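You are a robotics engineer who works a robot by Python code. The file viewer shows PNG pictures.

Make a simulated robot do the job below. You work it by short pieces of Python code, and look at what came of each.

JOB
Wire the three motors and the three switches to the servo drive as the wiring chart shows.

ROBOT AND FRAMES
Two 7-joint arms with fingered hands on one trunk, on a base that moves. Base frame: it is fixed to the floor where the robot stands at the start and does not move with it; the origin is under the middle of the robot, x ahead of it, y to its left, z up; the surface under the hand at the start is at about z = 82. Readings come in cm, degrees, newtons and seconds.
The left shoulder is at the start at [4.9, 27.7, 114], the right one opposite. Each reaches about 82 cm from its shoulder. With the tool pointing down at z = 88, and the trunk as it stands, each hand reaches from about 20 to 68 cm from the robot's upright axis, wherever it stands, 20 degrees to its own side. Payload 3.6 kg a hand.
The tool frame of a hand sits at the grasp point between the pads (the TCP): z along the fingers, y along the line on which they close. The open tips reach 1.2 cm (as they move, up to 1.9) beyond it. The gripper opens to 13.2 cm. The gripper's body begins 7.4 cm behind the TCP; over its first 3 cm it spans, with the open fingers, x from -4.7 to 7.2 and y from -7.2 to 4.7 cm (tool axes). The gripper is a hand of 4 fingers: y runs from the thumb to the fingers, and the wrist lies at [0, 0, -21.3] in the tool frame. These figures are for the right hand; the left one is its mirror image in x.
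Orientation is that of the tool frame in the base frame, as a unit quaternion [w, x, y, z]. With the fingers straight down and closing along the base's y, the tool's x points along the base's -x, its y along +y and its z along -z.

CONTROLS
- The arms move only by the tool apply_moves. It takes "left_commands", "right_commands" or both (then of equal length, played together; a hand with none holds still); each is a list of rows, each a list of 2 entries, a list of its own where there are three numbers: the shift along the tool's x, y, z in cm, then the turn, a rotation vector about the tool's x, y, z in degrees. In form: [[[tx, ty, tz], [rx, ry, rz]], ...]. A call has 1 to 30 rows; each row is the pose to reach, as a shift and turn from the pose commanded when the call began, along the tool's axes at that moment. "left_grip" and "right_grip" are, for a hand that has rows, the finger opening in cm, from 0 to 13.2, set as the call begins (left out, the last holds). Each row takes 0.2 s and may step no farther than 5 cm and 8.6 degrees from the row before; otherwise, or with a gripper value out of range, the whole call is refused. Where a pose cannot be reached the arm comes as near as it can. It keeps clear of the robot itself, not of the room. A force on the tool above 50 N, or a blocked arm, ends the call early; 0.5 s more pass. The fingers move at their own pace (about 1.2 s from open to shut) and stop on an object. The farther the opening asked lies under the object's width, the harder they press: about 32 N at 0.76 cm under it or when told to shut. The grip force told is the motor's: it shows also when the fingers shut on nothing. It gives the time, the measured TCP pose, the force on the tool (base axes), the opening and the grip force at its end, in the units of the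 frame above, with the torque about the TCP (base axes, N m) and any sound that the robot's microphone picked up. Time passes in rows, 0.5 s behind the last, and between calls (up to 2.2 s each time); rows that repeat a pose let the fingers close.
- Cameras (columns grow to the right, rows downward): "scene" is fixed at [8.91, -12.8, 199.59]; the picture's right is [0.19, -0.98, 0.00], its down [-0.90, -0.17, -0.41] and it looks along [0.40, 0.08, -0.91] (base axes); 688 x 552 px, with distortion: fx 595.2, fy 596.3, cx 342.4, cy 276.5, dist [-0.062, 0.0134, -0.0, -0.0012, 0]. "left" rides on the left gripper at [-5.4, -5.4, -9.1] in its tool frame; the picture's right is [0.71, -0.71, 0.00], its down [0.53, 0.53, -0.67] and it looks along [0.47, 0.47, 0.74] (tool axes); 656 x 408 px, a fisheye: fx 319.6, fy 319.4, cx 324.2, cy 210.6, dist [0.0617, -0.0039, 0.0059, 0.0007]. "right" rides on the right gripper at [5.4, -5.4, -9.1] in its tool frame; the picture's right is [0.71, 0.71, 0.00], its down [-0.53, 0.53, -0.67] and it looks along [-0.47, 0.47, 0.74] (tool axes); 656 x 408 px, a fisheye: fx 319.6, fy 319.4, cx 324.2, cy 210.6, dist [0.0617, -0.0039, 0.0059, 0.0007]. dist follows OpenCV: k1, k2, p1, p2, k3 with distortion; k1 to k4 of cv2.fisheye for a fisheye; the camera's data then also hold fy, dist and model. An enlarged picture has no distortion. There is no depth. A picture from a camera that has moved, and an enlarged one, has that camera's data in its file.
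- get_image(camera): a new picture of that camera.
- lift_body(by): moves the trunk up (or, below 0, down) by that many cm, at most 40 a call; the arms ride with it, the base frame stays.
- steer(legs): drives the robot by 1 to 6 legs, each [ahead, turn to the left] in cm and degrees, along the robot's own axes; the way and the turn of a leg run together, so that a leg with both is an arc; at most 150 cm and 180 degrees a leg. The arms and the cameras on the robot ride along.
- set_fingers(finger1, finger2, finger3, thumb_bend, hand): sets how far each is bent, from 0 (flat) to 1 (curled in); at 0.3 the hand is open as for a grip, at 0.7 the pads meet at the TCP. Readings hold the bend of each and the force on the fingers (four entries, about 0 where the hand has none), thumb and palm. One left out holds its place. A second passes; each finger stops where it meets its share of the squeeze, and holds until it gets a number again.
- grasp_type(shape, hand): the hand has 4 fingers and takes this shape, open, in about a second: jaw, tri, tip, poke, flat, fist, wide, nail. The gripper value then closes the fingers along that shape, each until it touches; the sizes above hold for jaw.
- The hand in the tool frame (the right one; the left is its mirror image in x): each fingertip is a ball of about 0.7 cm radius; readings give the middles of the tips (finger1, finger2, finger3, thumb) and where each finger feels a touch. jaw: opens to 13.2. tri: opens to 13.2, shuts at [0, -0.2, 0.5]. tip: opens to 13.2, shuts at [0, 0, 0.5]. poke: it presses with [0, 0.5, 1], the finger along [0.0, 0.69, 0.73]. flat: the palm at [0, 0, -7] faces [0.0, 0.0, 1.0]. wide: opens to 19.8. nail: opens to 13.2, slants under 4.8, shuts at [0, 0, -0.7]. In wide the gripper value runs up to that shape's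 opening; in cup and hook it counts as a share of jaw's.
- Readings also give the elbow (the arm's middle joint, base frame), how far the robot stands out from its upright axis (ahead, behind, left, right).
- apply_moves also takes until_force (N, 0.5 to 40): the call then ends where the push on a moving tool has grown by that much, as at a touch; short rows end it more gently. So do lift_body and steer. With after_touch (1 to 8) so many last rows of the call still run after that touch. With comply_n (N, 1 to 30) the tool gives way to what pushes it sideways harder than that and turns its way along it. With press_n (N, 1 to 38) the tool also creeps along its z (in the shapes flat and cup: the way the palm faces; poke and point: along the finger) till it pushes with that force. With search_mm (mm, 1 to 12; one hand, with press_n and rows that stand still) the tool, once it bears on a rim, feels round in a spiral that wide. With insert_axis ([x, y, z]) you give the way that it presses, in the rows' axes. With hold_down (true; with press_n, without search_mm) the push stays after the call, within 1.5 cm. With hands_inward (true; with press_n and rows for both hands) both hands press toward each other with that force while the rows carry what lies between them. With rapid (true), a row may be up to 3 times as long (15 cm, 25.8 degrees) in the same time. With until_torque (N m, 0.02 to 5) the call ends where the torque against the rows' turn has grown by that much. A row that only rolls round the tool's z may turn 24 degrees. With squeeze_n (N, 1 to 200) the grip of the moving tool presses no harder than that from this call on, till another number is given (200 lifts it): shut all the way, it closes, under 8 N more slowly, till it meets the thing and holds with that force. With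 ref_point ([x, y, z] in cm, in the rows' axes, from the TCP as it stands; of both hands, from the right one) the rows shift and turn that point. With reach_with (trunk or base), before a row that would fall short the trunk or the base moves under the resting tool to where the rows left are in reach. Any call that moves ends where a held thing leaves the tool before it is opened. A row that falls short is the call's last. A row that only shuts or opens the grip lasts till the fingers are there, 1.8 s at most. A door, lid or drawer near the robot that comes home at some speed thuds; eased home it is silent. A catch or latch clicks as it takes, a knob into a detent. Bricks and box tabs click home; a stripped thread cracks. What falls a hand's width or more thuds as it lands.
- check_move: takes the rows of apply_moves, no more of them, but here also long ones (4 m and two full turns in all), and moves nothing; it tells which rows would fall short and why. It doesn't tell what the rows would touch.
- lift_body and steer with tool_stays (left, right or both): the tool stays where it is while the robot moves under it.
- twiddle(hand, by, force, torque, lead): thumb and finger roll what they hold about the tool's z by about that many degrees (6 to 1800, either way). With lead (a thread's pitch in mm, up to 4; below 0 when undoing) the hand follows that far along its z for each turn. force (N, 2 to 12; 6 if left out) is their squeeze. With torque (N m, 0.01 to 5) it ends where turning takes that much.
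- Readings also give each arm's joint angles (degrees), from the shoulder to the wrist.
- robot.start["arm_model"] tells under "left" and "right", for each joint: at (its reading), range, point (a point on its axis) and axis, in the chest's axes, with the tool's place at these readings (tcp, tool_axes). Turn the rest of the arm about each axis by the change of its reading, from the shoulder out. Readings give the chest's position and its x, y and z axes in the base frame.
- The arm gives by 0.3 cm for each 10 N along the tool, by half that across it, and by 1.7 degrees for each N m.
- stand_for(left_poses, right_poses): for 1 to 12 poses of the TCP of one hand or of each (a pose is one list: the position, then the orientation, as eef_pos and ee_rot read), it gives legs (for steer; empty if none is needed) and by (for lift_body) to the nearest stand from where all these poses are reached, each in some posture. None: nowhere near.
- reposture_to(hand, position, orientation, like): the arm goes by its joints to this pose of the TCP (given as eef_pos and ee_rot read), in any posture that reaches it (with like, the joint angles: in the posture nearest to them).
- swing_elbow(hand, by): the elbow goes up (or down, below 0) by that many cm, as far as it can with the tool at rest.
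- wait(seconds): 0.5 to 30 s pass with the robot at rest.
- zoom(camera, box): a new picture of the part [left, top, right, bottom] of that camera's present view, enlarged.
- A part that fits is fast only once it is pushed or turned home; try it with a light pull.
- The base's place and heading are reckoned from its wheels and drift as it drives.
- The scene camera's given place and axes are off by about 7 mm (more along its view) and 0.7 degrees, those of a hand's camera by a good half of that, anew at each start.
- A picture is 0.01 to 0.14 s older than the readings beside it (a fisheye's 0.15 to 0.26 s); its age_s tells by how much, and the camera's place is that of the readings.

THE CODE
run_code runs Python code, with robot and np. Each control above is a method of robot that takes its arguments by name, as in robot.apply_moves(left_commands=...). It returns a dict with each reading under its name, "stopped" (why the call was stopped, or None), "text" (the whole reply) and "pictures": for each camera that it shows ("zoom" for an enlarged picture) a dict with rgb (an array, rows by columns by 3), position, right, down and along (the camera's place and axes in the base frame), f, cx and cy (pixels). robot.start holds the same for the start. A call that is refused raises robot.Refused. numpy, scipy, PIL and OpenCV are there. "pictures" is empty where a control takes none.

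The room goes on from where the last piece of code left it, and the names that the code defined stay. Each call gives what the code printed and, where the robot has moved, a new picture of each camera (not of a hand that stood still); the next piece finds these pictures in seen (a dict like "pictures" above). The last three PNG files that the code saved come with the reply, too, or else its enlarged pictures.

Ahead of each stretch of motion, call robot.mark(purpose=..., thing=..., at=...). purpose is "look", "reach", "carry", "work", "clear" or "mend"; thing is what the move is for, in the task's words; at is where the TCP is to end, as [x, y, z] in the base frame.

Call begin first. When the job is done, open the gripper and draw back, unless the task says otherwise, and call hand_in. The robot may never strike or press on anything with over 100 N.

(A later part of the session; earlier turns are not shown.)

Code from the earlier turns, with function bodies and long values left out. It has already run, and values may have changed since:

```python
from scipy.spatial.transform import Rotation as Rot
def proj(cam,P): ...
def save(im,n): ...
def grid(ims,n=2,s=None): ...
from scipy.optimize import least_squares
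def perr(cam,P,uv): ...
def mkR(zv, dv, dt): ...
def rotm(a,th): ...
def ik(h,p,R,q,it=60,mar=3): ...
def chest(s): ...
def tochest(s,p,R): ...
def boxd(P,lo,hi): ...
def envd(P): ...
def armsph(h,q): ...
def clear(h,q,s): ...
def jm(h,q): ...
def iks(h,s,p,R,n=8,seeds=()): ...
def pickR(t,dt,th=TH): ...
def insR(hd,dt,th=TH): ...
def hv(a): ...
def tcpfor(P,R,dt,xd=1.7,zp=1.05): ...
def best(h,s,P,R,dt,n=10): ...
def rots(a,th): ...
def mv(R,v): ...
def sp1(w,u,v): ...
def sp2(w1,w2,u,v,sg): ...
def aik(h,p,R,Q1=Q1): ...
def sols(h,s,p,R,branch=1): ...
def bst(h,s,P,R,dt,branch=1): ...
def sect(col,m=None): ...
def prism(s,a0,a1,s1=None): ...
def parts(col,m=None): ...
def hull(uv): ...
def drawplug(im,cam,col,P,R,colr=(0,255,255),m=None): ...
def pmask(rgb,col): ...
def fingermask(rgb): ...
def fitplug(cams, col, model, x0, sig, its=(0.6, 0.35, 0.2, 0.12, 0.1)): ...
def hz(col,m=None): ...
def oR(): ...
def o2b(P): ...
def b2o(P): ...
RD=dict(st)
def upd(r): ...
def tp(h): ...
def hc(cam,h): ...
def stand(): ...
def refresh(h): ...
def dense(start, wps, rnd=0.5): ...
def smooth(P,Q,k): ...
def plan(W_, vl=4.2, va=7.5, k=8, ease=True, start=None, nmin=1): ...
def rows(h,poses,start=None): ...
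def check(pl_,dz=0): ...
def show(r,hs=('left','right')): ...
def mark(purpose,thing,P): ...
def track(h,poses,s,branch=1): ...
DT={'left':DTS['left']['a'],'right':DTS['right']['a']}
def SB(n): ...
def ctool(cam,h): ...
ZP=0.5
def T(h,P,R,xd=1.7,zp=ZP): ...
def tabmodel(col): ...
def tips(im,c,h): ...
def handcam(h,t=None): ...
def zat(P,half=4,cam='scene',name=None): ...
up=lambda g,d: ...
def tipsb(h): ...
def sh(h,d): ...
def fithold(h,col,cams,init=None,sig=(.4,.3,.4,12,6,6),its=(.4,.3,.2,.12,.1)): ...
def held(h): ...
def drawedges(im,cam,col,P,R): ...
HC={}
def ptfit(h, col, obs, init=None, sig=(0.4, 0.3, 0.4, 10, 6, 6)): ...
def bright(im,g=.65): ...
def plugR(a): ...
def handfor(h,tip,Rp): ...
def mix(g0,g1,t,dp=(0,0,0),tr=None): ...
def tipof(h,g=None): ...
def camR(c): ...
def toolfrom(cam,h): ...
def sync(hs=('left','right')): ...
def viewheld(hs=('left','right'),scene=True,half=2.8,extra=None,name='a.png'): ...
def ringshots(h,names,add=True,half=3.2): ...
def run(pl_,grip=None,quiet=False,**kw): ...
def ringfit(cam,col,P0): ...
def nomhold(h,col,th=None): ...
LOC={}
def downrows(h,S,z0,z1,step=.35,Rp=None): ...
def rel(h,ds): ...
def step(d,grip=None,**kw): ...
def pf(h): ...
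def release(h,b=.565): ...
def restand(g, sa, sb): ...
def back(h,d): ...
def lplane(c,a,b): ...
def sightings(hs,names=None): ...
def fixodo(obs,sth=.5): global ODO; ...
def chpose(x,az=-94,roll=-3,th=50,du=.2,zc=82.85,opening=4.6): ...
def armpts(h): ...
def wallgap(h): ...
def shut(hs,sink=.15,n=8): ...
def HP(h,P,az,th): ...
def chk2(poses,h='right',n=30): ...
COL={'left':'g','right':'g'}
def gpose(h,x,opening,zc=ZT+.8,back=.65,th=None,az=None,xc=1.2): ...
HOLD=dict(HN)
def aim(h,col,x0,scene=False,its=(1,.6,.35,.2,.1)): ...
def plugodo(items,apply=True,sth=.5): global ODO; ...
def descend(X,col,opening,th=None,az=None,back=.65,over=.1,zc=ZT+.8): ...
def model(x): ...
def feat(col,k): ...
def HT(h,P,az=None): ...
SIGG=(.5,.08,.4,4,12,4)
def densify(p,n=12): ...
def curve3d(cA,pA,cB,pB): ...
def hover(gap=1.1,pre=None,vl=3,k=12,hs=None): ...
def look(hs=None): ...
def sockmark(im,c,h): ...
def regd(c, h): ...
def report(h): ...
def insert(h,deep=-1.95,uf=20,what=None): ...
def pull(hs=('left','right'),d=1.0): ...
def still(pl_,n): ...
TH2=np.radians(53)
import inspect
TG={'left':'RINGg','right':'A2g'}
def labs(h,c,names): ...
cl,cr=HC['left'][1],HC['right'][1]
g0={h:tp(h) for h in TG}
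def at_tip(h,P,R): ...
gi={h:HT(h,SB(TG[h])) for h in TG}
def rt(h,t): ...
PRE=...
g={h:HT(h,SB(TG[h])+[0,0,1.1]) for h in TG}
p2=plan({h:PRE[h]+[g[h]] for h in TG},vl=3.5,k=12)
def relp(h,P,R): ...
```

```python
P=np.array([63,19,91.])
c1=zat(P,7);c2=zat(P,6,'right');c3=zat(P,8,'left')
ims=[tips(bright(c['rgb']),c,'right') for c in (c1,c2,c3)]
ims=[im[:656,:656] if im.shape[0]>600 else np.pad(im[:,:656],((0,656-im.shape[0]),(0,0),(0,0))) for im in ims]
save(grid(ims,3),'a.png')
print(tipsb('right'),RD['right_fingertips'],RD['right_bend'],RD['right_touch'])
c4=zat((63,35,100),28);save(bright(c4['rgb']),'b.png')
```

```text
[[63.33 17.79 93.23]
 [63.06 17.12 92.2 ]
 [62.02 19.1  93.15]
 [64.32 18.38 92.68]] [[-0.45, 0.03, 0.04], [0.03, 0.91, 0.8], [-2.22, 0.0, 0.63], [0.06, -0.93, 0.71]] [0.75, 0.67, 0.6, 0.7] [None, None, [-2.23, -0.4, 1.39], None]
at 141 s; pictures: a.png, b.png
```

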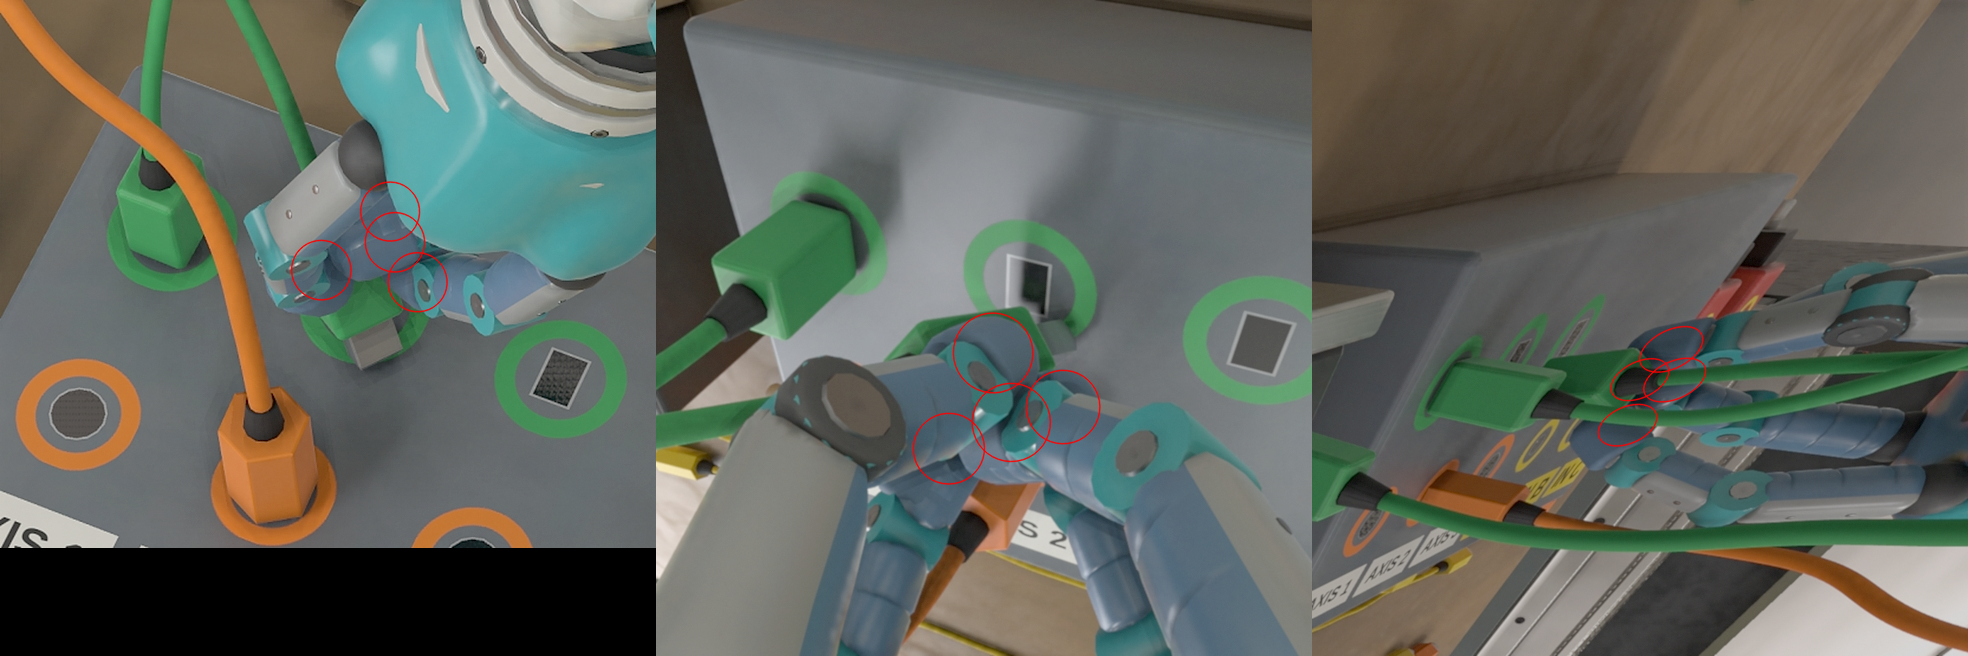

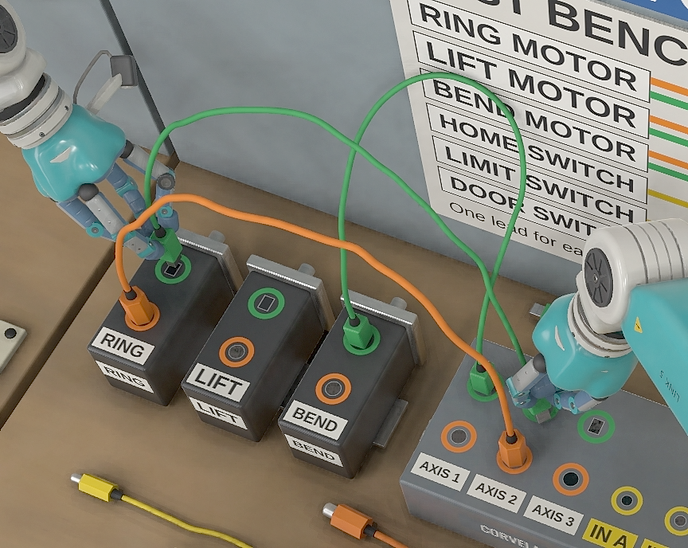

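```python
P=np.array([62.8,19,90.6])
c1=zat(P,3.2);c2=zat(P,3.2,'right');c3=zat(P,3.5,'left')
def pad(im): return im[:656,:656] if im.shape[0]>600 else np.pad(im[:,:656],((0,656-im.shape[0]),(0,0),(0,0)))
save(grid([pad(bright(c['rgb'])) for c in (c1,c2,c3)],3),'a.png')
```

```text
at 141 s; pictures: a.png
```

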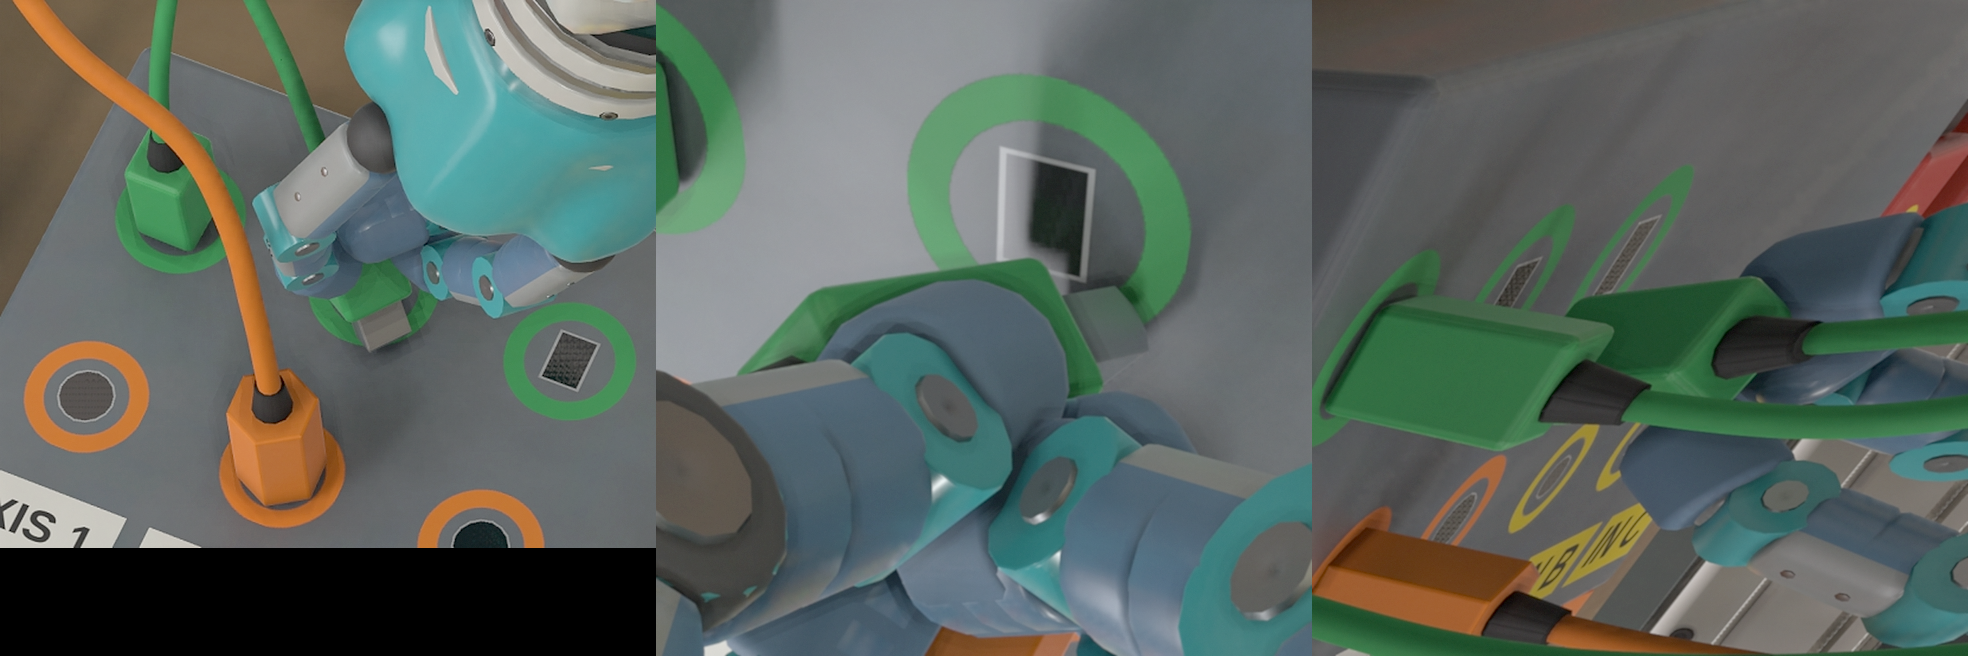

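```python
def wfit(col,obs,P0,R0,sig=(2,2,2,40,40,40)):
    loc=lambda x:(P0+R0@x[:3],R0@Rot.from_rotvec(np.radians(x[3:])).as_matrix())
    def f(x):
        a,b=loc(x);return np.r_[np.concatenate([perr(c,a+b@feat(col,k),uv)/s for c,k,uv,s in obs]),x/np.array(sig)]
    s=least_squares(f,np.zeros(6));sd=np.sqrt(np.diag(np.linalg.inv(s.jac.T@s.jac)))
    print('sd',sd,'res',[round(float(np.linalg.norm(s.fun[3*i:3*i+3])*o[3]),2) for i,o in enumerate(obs)]);return loc(s.x)
f3=ringfit(c1,'g',SB('A3g'));print(f3,SB('A3g'))
off=LOC['right']-SB('A2g')
c1r=dict(c1);c1r['position']=c1['position']+(SB('A3g')+off-f3[0])
c3r=regd(c3,'right')
obs=[(c2,'c+++',(1040-656,263),.04),(c2,'c-++',(815-656,297),.06),(c2,'c+-+',(1100-656,385),.05),(c2,'q++',(1118-656,287),.04),(c2,'q-+',(1147-656,352),.04),
 (c1r,'q++',(411,334),.06),(c1r,'q-+',(371,351),.06),(c1r,'c+++',(409,292),.06),(c1r,'c+-+',(346,320),.06),(c3r,'rel',(1810-1312,337),.2)]
Pp,Rp=wfit('g',obs,np.array([63,19,91.]),rotm(np.array([1.,0,0]),np.radians(-30))@plugR(90))
print(Pp,Rp,'tip',Pp+Rp@feat('g','tip'),'rel',Pp+Rp@feat('g','rel'))
save(grid([pad(tips(drawedges(bright(c['rgb']),c,'g',Pp,Rp),c,'right')) for c in (c1r,c2,c3r)],3),'a.png')
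p,R=tp('right');print('in tool',R.T@(Pp-p),R.T@Rp, 'tool',p,R)
```

```text
(array([63.54, 13.67, 88.96]), np.float64(1.6029914363533262), 85) [63.51 13.67 88.96]
sd [0.03 0.04 0.05 1.8  1.23 0.81] res [0.29, 0.12, 0.51, 0.3, 0.28, 0.34, 0.37, 0.51, 0.6, 1.35]
[62.59 19.88 90.57] [[-0.21  0.94  0.27]
 [-0.59  0.1  -0.8 ]
 [-0.78 -0.33  0.54]] tip [62.04 18.28 88.47] rel [63.1  21.34 92.5 ]
in tool [-1.59 -0.37  3.29] [[ 0.42  0.72  0.56]
 [ 0.73 -0.63  0.27]
 [ 0.54  0.29 -0.79]] tool [63.69 17.51 93.16] [[ 0.74 -0.67 -0.05]
 [-0.62 -0.71  0.34]
 [-0.26 -0.22 -0.94]]
at 141 s; pictures: a.png
```

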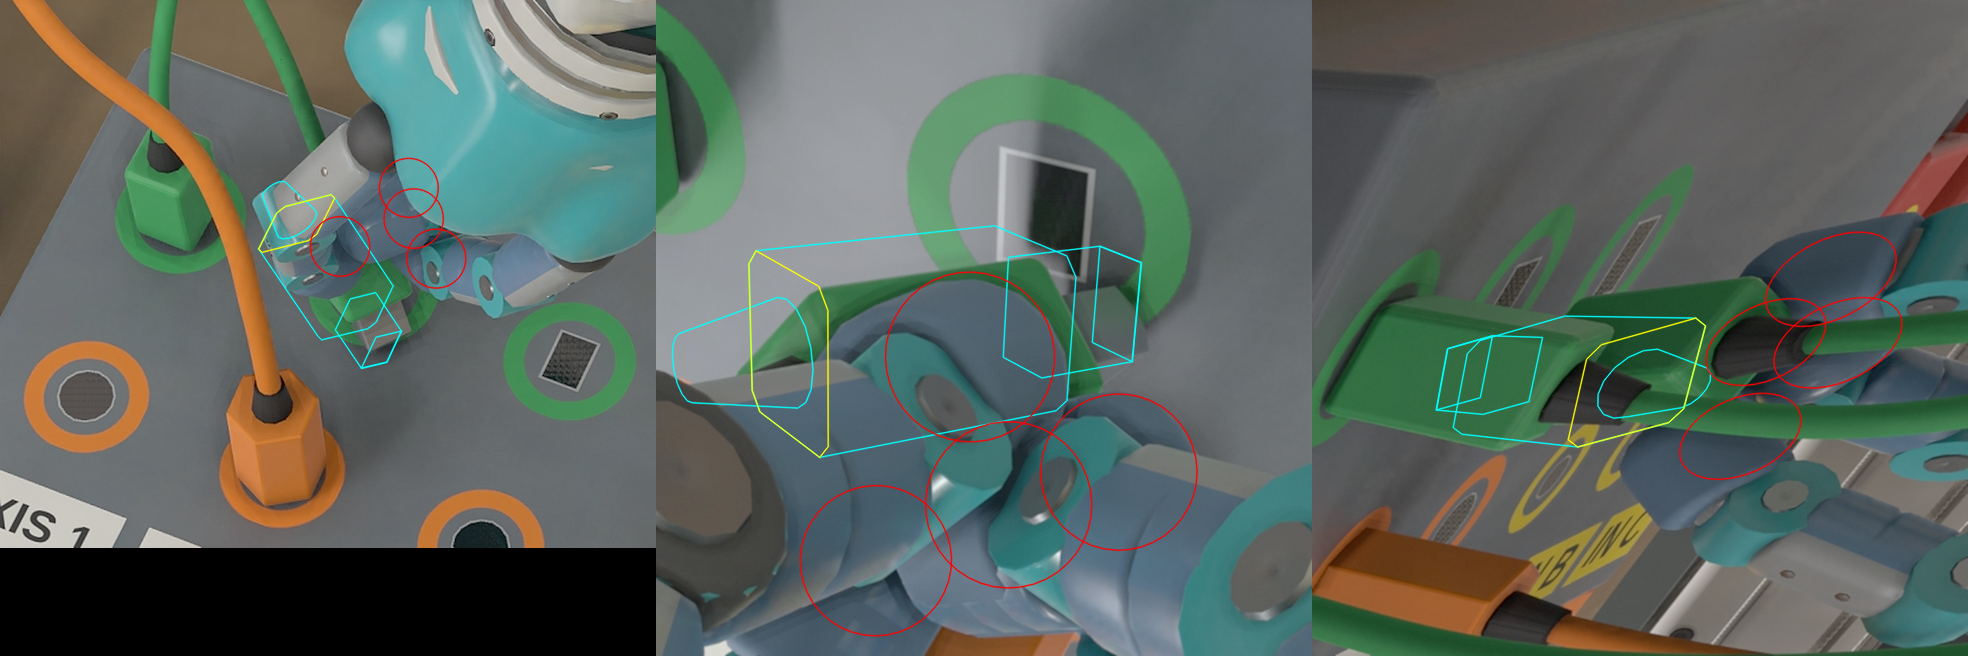

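```python
obs=[(c2,'c++-',(1040-656,263),.04),(c2,'c-+-',(815,297)-np.array([656,0]),.06),(c2,'c+++',(1100-656,385),.05),(c2,'q+-',(1118-656,287),.04),(c2,'q++',(1147-656,352),.04),
 (c1r,'q++',(411,334),.06),(c1r,'q-+',(371,351),.06),(c1r,'c+++',(409,292),.06),(c1r,'c+-+',(346,320),.06),(c3r,'rel',(1810-1312,337),.2)]
Pp,Rp=wfit('g',obs,Pp,Rp)
print(Pp,Rp,'tip',Pp+Rp@feat('g','tip'),'rel',Pp+Rp@feat('g','rel'))
save(grid([pad(tips(drawedges(bright(c['rgb']),c,'g',Pp,Rp),c,'right')) for c in (c1r,c2,c3r)],3),'a.png')
p,R=tp('right');print('in tool',R.T@(Pp-p),R.T@Rp, 'tool',p,R)
print('tips in plug frame',(tipsb('right')-Pp)@Rp)
```

```text
sd [0.03 0.03 0.05 1.9  1.1  0.93] res [0.06, 0.08, 0.1, 0.03, 0.02, 0.11, 0.07, 0.04, 0.12, 0.38]
[62.83 19.33 91.48] [[-0.3   0.79 -0.53]
 [-0.44 -0.61 -0.66]
 [-0.85  0.04  0.53]] tip [62.03 18.15 89.19] rel [63.56 20.42 93.58]
in tool [-1.32 -0.34  2.24] [[ 0.28  0.95 -0.12]
 [ 0.69 -0.11  0.71]
 [ 0.66 -0.28 -0.69]] tool [63.69 17.51 93.16] [[ 0.74 -0.67 -0.05]
 [-0.62 -0.71  0.34]
 [-0.26 -0.22 -0.94]]
tips in plug frame [[-0.96  1.4   1.68]
 [ 0.29  1.55  1.72]
 [-1.08 -0.45  1.47]
 [-1.04  1.81  0.47]]
at 141 s; pictures: a.png
```

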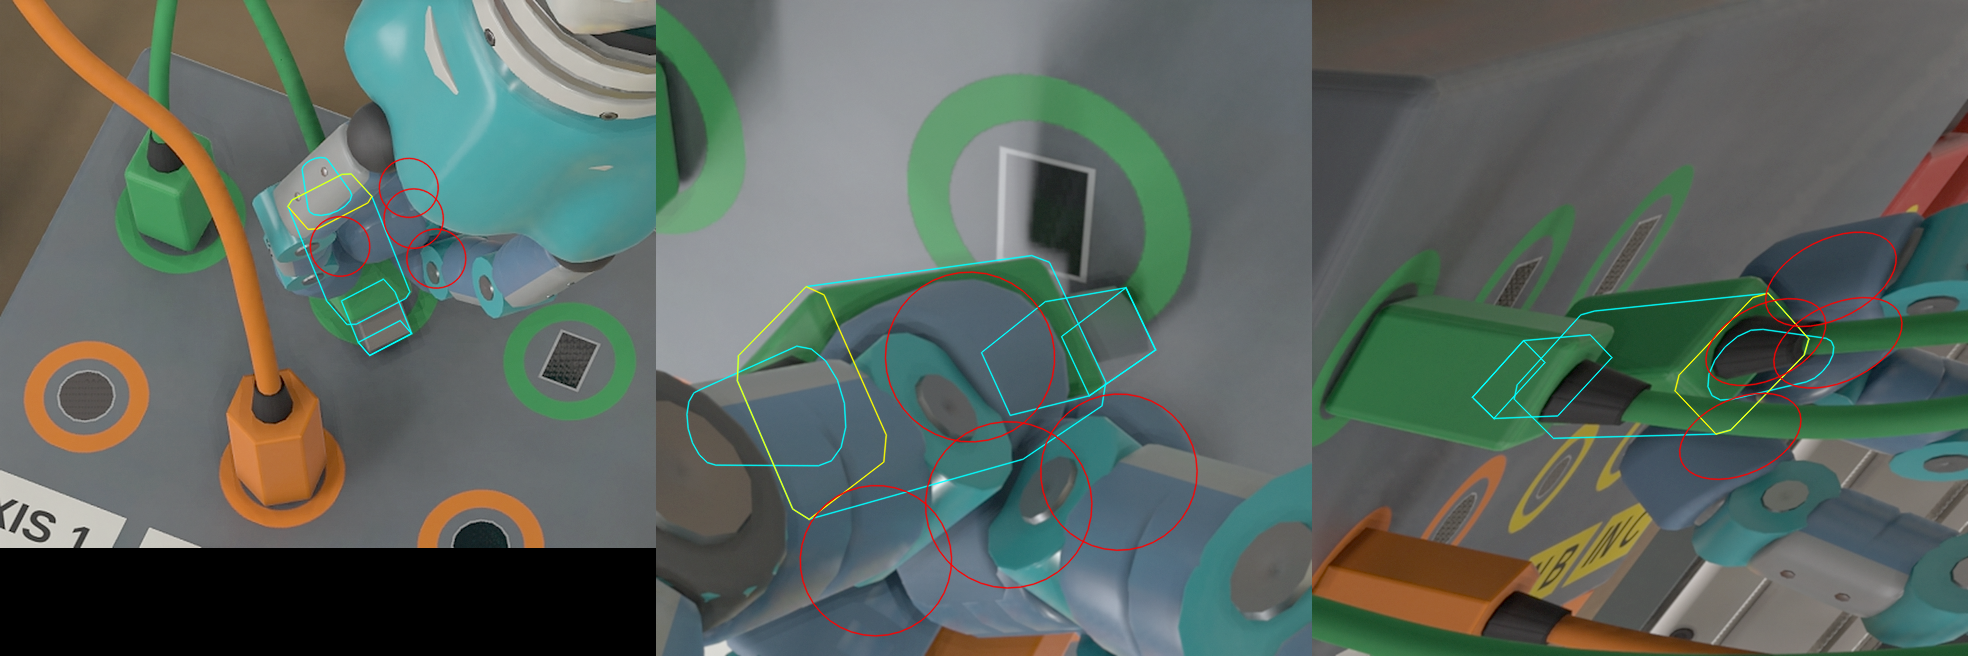

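```python
r=upd(robot.wait(seconds=.5));sync(['left','right'])
print(r['text'][:2500])
c1=zat(P,3.2);c2=zat(P,3.2,'right');c3=zat(P,3.5,'left')
c1r=dict(c1);c1r['position']=c1['position']+(SB('A3g')+off-f3[0]);c3r=regd(c3,'right')
save(grid([pad(tips(drawedges(bright(c['rgb']),c,'g',Pp,Rp),c,'right')) for c in (c1r,c2,c3r)],3),'a.png')
```

```text
t: 141.7
left_eef_pos: [73.71, 41.58, 93.43]
left_ee_rot: [-0.142, -0.245, 0.931, -0.23]
left_contact_force: [-0.1, -0.3, -0.3]
left_mean force: [-0.35, -0.47, -0.03]
left_torque: [-0.02, 0.01, 0.04]
left_width: 1.85
left_finger_force: 32.8
left_shape: jaw
left_bend: [0.71, 0.72, 0.63, 0.63]
left_finger forces: [0.0, 0.1, 37.7, 0.0, 37.9, 0.0]
left_fingertips: [[-0.48, 0.01, 0.45], [-0.01, 0.24, 0.28], [1.97, 0.07, 0.48], [0.02, -1.49, 0.31]]
left_touch: [-, -, [1.67, -0.16, 0.53], [0.23, -1.26, 0.46]]
left_joint angles: [74.0, 53.5, -102.8, 38.0, -29.6, 76.0, -65.9]
left_elbow: [49.71, 51.94, 121.96]
right_eef_pos: [65.51, 3.68, 93.16]
right_ee_rot: [-0.159, 0.881, -0.441, -0.069]
right_contact_force: [1.1, -0.2, 0.6]
right_mean force: [-0.04, 0.38, -0.29]
right_torque: [-0.01, -0.02, -0.02]
right_width: 0.26
right_finger_force: 31.4
right_shape: jaw
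right_bend: [0.9, 0.72, 0.6, 0.69]
right_finger forces: [0.1, 0.0, 26.3, 0.0, 0.0, 0.0]
right_fingertips: [[-2.64, -0.01, -1.67], [-0.01, 0.09, 0.51], [-2.22, 0.0, 0.63], [0.01, -0.67, 0.35]]
right_touch: [-, -, [-2.14, -0.38, 1.49], -]
right_joint angles: [81.9, 14.2, -82.8, 46.6, -73.0, 64.7, -6.2]
right_elbow: [40.69, -17.86, 119.79]
trunk travel left (down, up): [-51.3, 16.3]
robot x, y, heading: [11.54, 13.27, -11.7]
stands out: [66.5, 25.2, 56.9, 34.5]
chest position: [11.77, 13.15, 123.6]
chest axes: [[0.9797, -0.2001, -0.0093], [0.2001, 0.9798, -0.0001], [0.0091, -0.0018, 1.0]]
at 142 s; pictures: scene, a.png
```

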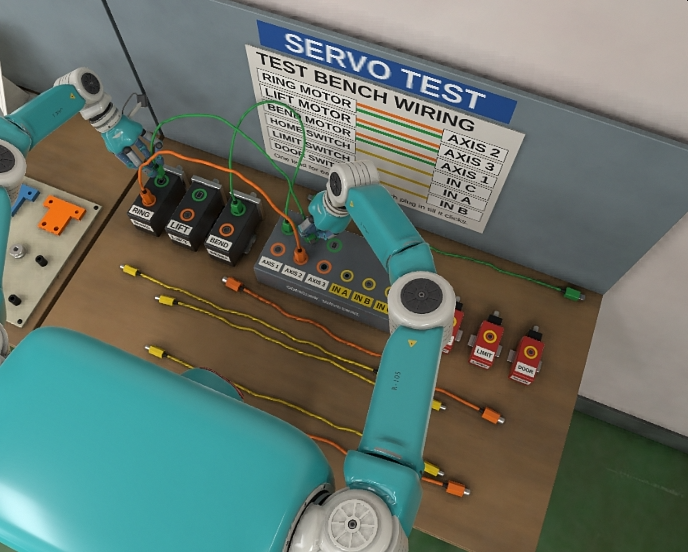

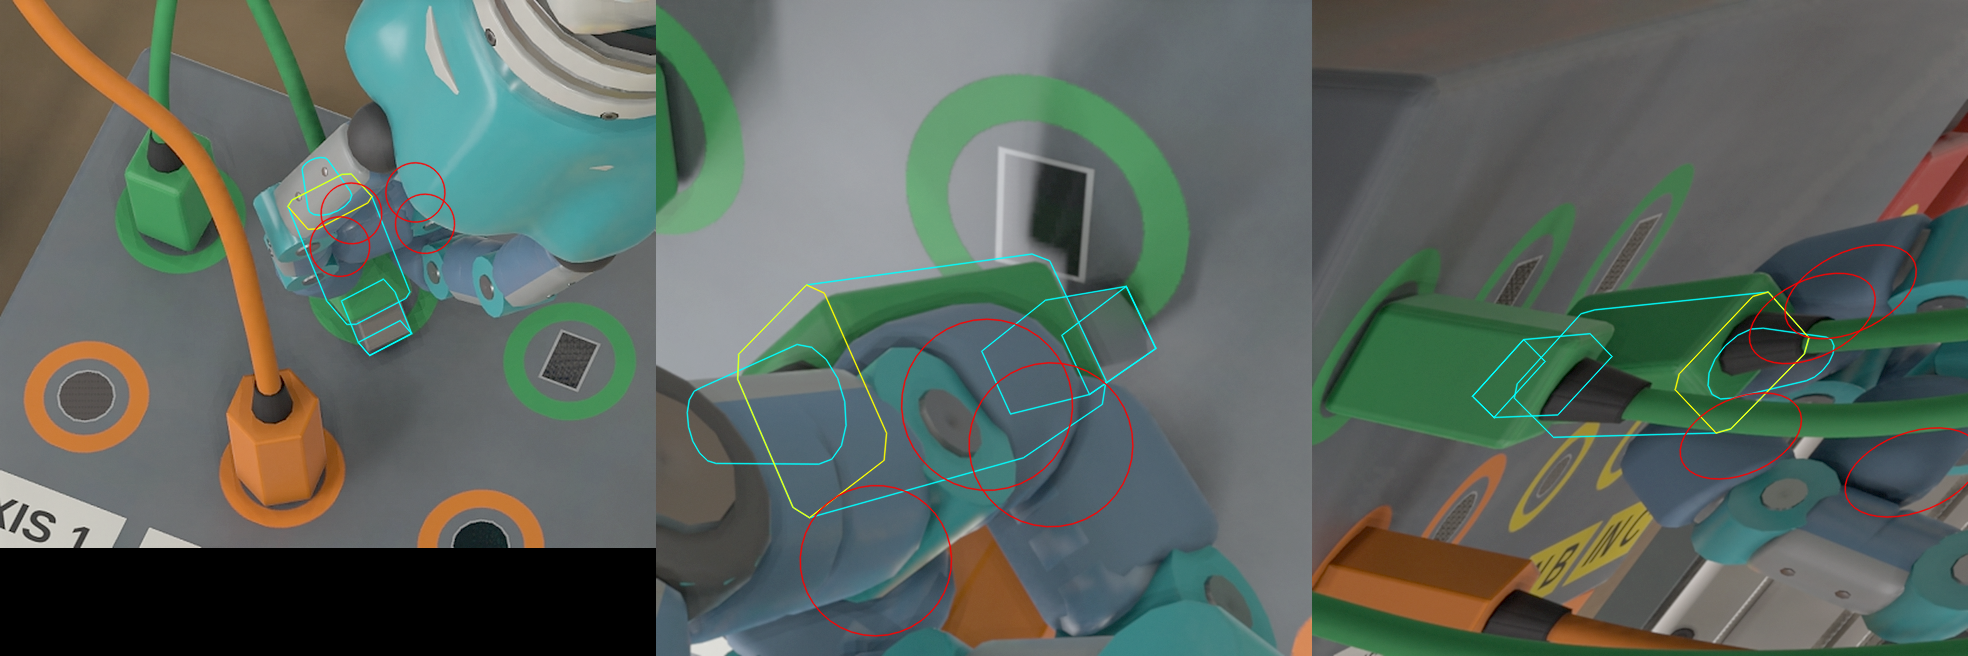

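```python
mark('mend','green plug for AXIS 2',tp('right')[0])
r=upd(robot.set_fingers(hand='right',finger1=.57,finger2=.57,finger3=.575,thumb_bend=.57));sync(['right'])
print(r['stopped'],RD['right_bend'],RD['right_finger forces'],RD['right_fingertips'],r.get('heard'))
c1=zat(P,5);c2=zat(P,4.5,'right');c3=zat(P,5,'left')
c1r=dict(c1);c1r['position']=c1['position']+(SB('A3g')+off-f3[0]);c3r=regd(c3,'right')
save(grid([pad(tips(drawedges(bright(c['rgb']),c,'g',Pp,Rp),c,'right')) for c in (c1r,c2,c3r)],3),'a.png')
```

```text
None [0.71, 0.58, 0.57, 0.56] [0.1, 0.0, 0.0, 0.0, 0.1, 0.0] [[0.87, -0.04, 0.09], [-0.07, 2.68, 0.47], [-2.84, 0.04, 0.64], [0.02, -3.02, 0.54]] None
at 143 s; pictures: scene, right, a.png
```

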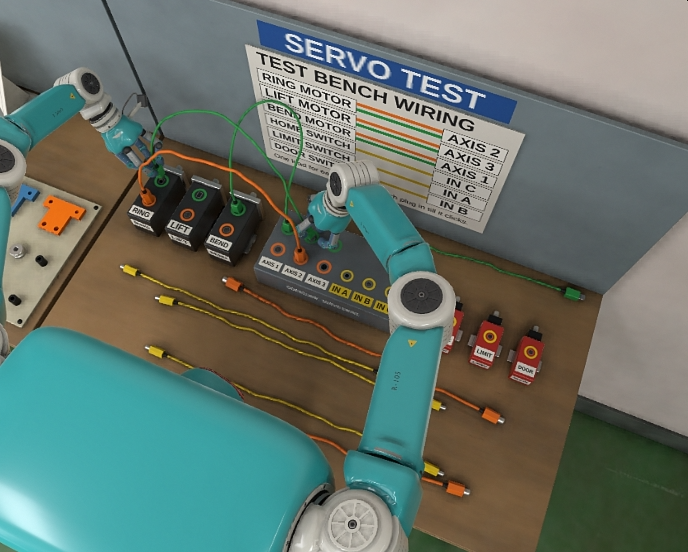

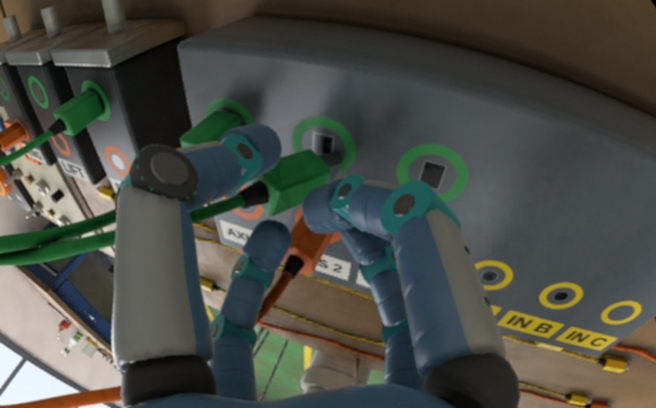

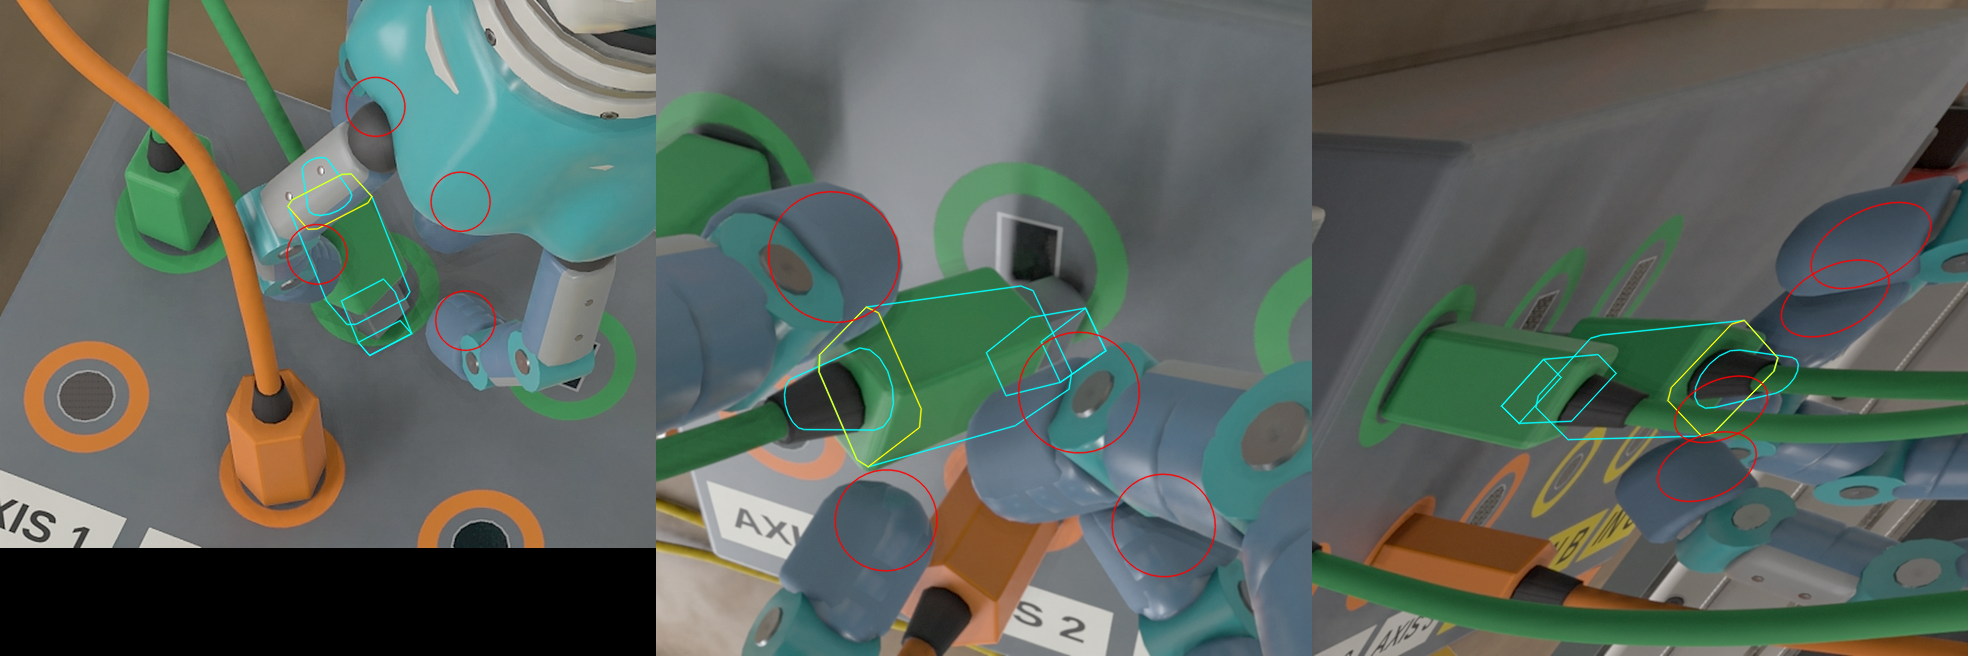

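```python
r=upd(robot.wait(seconds=.5));sync(['left','right']);print(RD['right_bend'],RD['right_fingertips'],RD['left_finger forces'])
P=np.array([62.9,19.7,91.2])
c1=zat(P,3);c2=zat(P,3.2,'right');c3=zat(P,3.5,'left')
f3=ringfit(c1,'g',SB('A3g'));print(f3)
c1r=dict(c1);c1r['position']=c1['position']+(SB('A3g')+off-f3[0]);c3r=regd(c3,'right')
save(grid([pad(bright(c['rgb'])) for c in (c1r,c2,c3r)],3),'a.png')
```

```text
[0.57, 0.56, 0.57, 0.56] [[2.81, 0.01, 0.56], [0.03, 3.02, 0.58], [-2.84, 0.04, 0.64], [0.02, -3.02, 0.54]] [0.0, 0.0, 38.5, 0.0, 38.6, 0.0]
(array([63.53, 13.68, 88.96]), np.float64(1.605219061222837), 54)
at 144 s; pictures: scene, right, a.png
```

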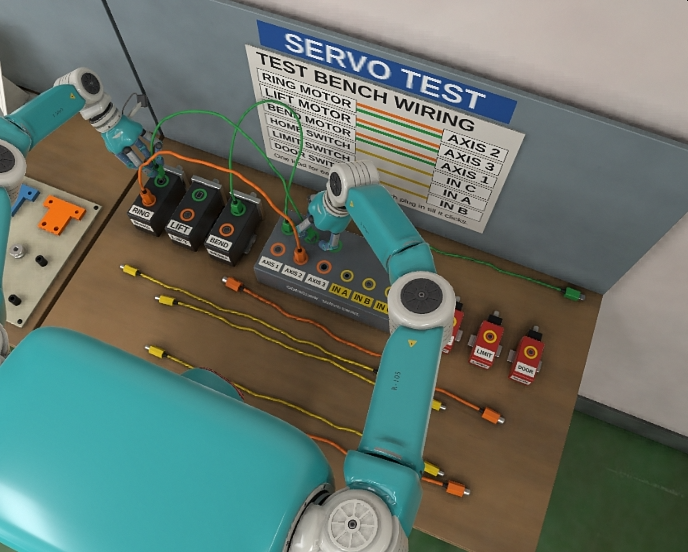

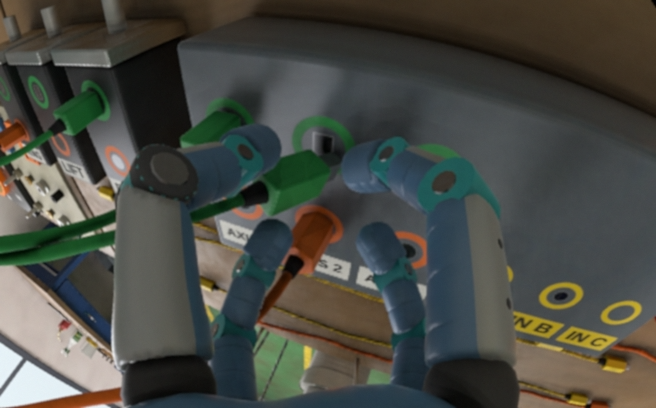

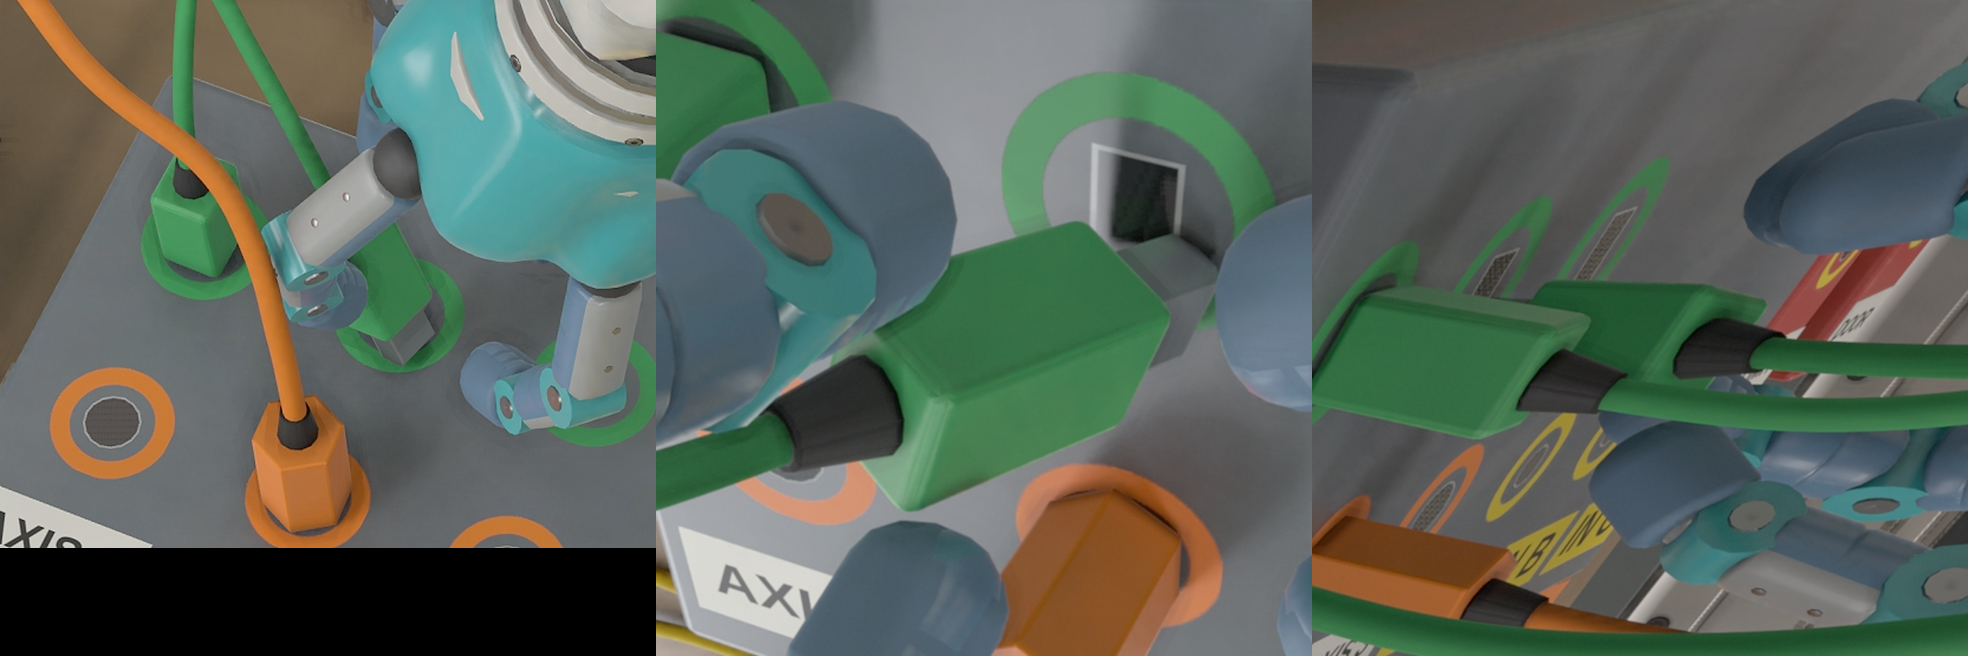

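```python
o=np.array([656,0])
obs=[(c2,'c++-',(1087,225)-o,.04),(c2,'c+++',(1166,318)-o,.04),(c2,'c-++',(940,403)-o,.04),(c2,'c--+',(908,508)-o,.04),(c2,'c-+-',(868,330)-o,.06),(c2,'c+-+',(1120,425)-o,.06),(c2,'q+-',(1172,236)-o,.05),(c2,'rel',(782,440)-o,.08),
 (c1r,'q++',(433,338),.08),(c1r,'q-+',(403,363),.08),(c1r,'c+++',(431,296),.08),(c1r,'c+-+',(388,340),.08),(c3r,'rel',(1768-1312,354),.3)]
Pp,Rp=wfit('g',obs,Pp,Rp)
print(Pp,Rp,'tip',Pp+Rp@feat('g','tip'),'rel',Pp+Rp@feat('g','rel'))
save(grid([pad(tips(drawedges(bright(c['rgb']),c,'g',Pp,Rp),c,'right')) for c in (c1r,c2,c3r)],3),'a.png')
p,R=tp('right');print('in tool',R.T@(Pp-p),R.T@Rp)
print('tips in plug frame',(tipsb('right')-Pp)@Rp)
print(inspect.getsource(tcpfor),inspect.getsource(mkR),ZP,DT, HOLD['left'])
```

```text
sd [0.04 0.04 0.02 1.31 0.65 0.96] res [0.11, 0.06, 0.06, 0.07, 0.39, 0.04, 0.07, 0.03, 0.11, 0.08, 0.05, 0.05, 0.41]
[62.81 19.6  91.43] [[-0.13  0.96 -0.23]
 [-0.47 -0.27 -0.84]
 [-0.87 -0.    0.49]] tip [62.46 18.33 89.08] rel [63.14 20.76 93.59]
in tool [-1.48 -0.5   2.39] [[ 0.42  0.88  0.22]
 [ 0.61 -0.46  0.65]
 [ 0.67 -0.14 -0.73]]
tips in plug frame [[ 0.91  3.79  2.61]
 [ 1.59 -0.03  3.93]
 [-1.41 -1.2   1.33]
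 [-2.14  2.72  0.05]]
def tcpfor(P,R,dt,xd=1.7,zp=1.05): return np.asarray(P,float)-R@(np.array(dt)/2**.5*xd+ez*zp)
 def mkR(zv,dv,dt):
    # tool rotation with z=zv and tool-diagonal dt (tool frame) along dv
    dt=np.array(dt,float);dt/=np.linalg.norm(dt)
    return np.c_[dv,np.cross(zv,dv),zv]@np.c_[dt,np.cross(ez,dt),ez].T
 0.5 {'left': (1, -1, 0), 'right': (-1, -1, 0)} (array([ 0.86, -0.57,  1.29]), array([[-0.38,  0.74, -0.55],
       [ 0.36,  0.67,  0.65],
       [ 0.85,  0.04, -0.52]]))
at 144 s; pictures: a.png
```

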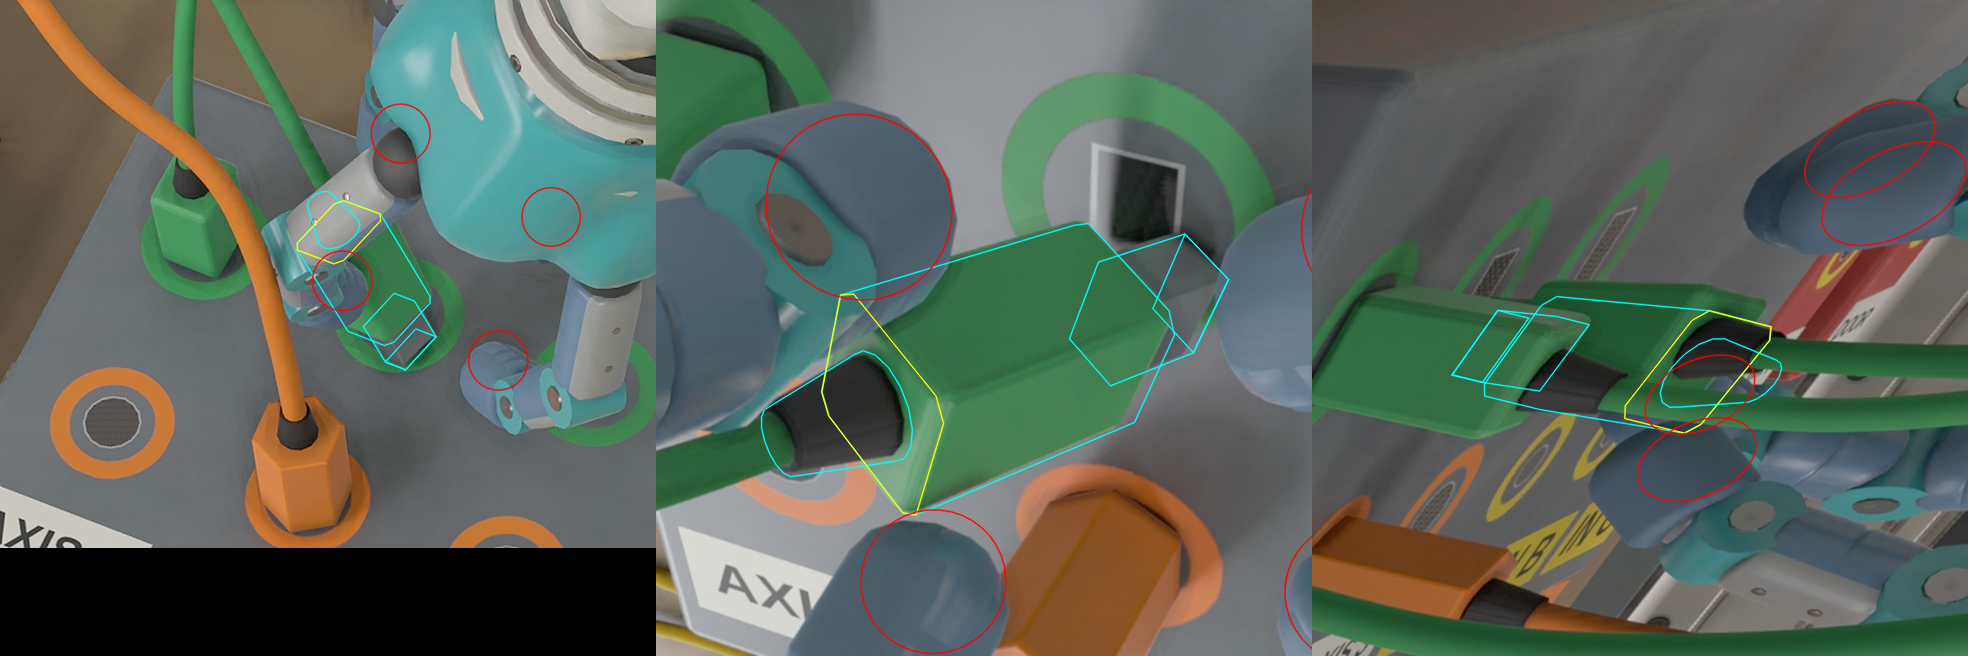

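```python
def plugpose(h,Pp,Rp,th,d=(-.75,0,.05),xd=1.25):
    t,n=Rp[:,0],Rp[:,2];R=mkR(t*np.sin(th)-n*np.cos(th),-t*np.cos(th)-n*np.sin(th),DT[h])
    return T(h,Pp+Rp@np.array(d),R,xd)
th=np.radians(53)
gR=plugpose('right',Pp,Rp,th,d=(-.75,.1,.05))
g1=mix(tp('right'),gR,.3,tr=.5);ft=np.array(RD['right_fingertips'])
def tipsin(g): return ((g[0]+ft@g[1].T)-Pp)@Rp
m=tipsin(g1)[2:].mean(0);g1=(g1[0]+Rp@np.array([0,-m[1]+.05,0]),g1[1])
p2=plan({'right':[g1,gR]},vl=.6,va=4,k=5)
for g_ in p2['right']: print(tipsin(g_)[2:].round(2).tolist())
print(check(p2),gR)
if check(p2).startswith('every'):
    mark('mend','green plug for AXIS 2',gR[0]);r=run(p2,until_force=5)
    c2=zat(Pp,3.2,'right');c3=zat(Pp,3.5,'left');c1=zat(Pp,3)
    c1r=dict(c1);c1r['position']=c1['position']+(SB('A3g')+off-f3[0]);c3r=regd(c3,'right')
    save(grid([pad(tips(drawedges(bright(c['rgb']),c,'g',Pp,Rp),c,'right')) for c in (c1r,c2,c3r)],3),'a.png')
```

```text
[[-1.41, -1.32, 1.22], [-2.09, 2.63, 0.02]]
[[-1.39, -1.54, 1.0], [-1.98, 2.47, -0.04]]
[[-1.36, -1.8, 0.75], [-1.85, 2.27, -0.1]]
[[-1.32, -1.98, 0.47], [-1.72, 2.13, -0.19]]
[[-1.24, -1.99, 0.11], [-1.56, 2.16, -0.35]]
[[-1.16, -1.97, -0.26], [-1.4, 2.21, -0.51]]
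[[-1.1, -1.95, -0.51], [-1.29, 2.24, -0.62]]
[[-1.08, -1.94, -0.62], [-1.24, 2.25, -0.67]]
every row is in reach (array([62.65, 18.62, 92.44]), array([[ 0.49, -0.87,  0.04],
       [-0.86, -0.49,  0.13],
       [-0.1 , -0.1 , -0.99]]))
left_touch [None, None, [1.66, -0.22, 0.59], [0.23, -1.26, 0.42]]
right t 145.6 tcp [62.78 18.33 92.38] F [-0.72 -0.46 -0.4 ] w 2.72 ff [0.0, 0.1, 0.0, 0.1, 0.0, 0.0] q [87, 9, -91, 48, -79, 66, 24] err [ 0.14 -0.29 -0.06] [ 0.06 -0.25  0.01]
at 146 s; pictures: scene, right, a.png
```

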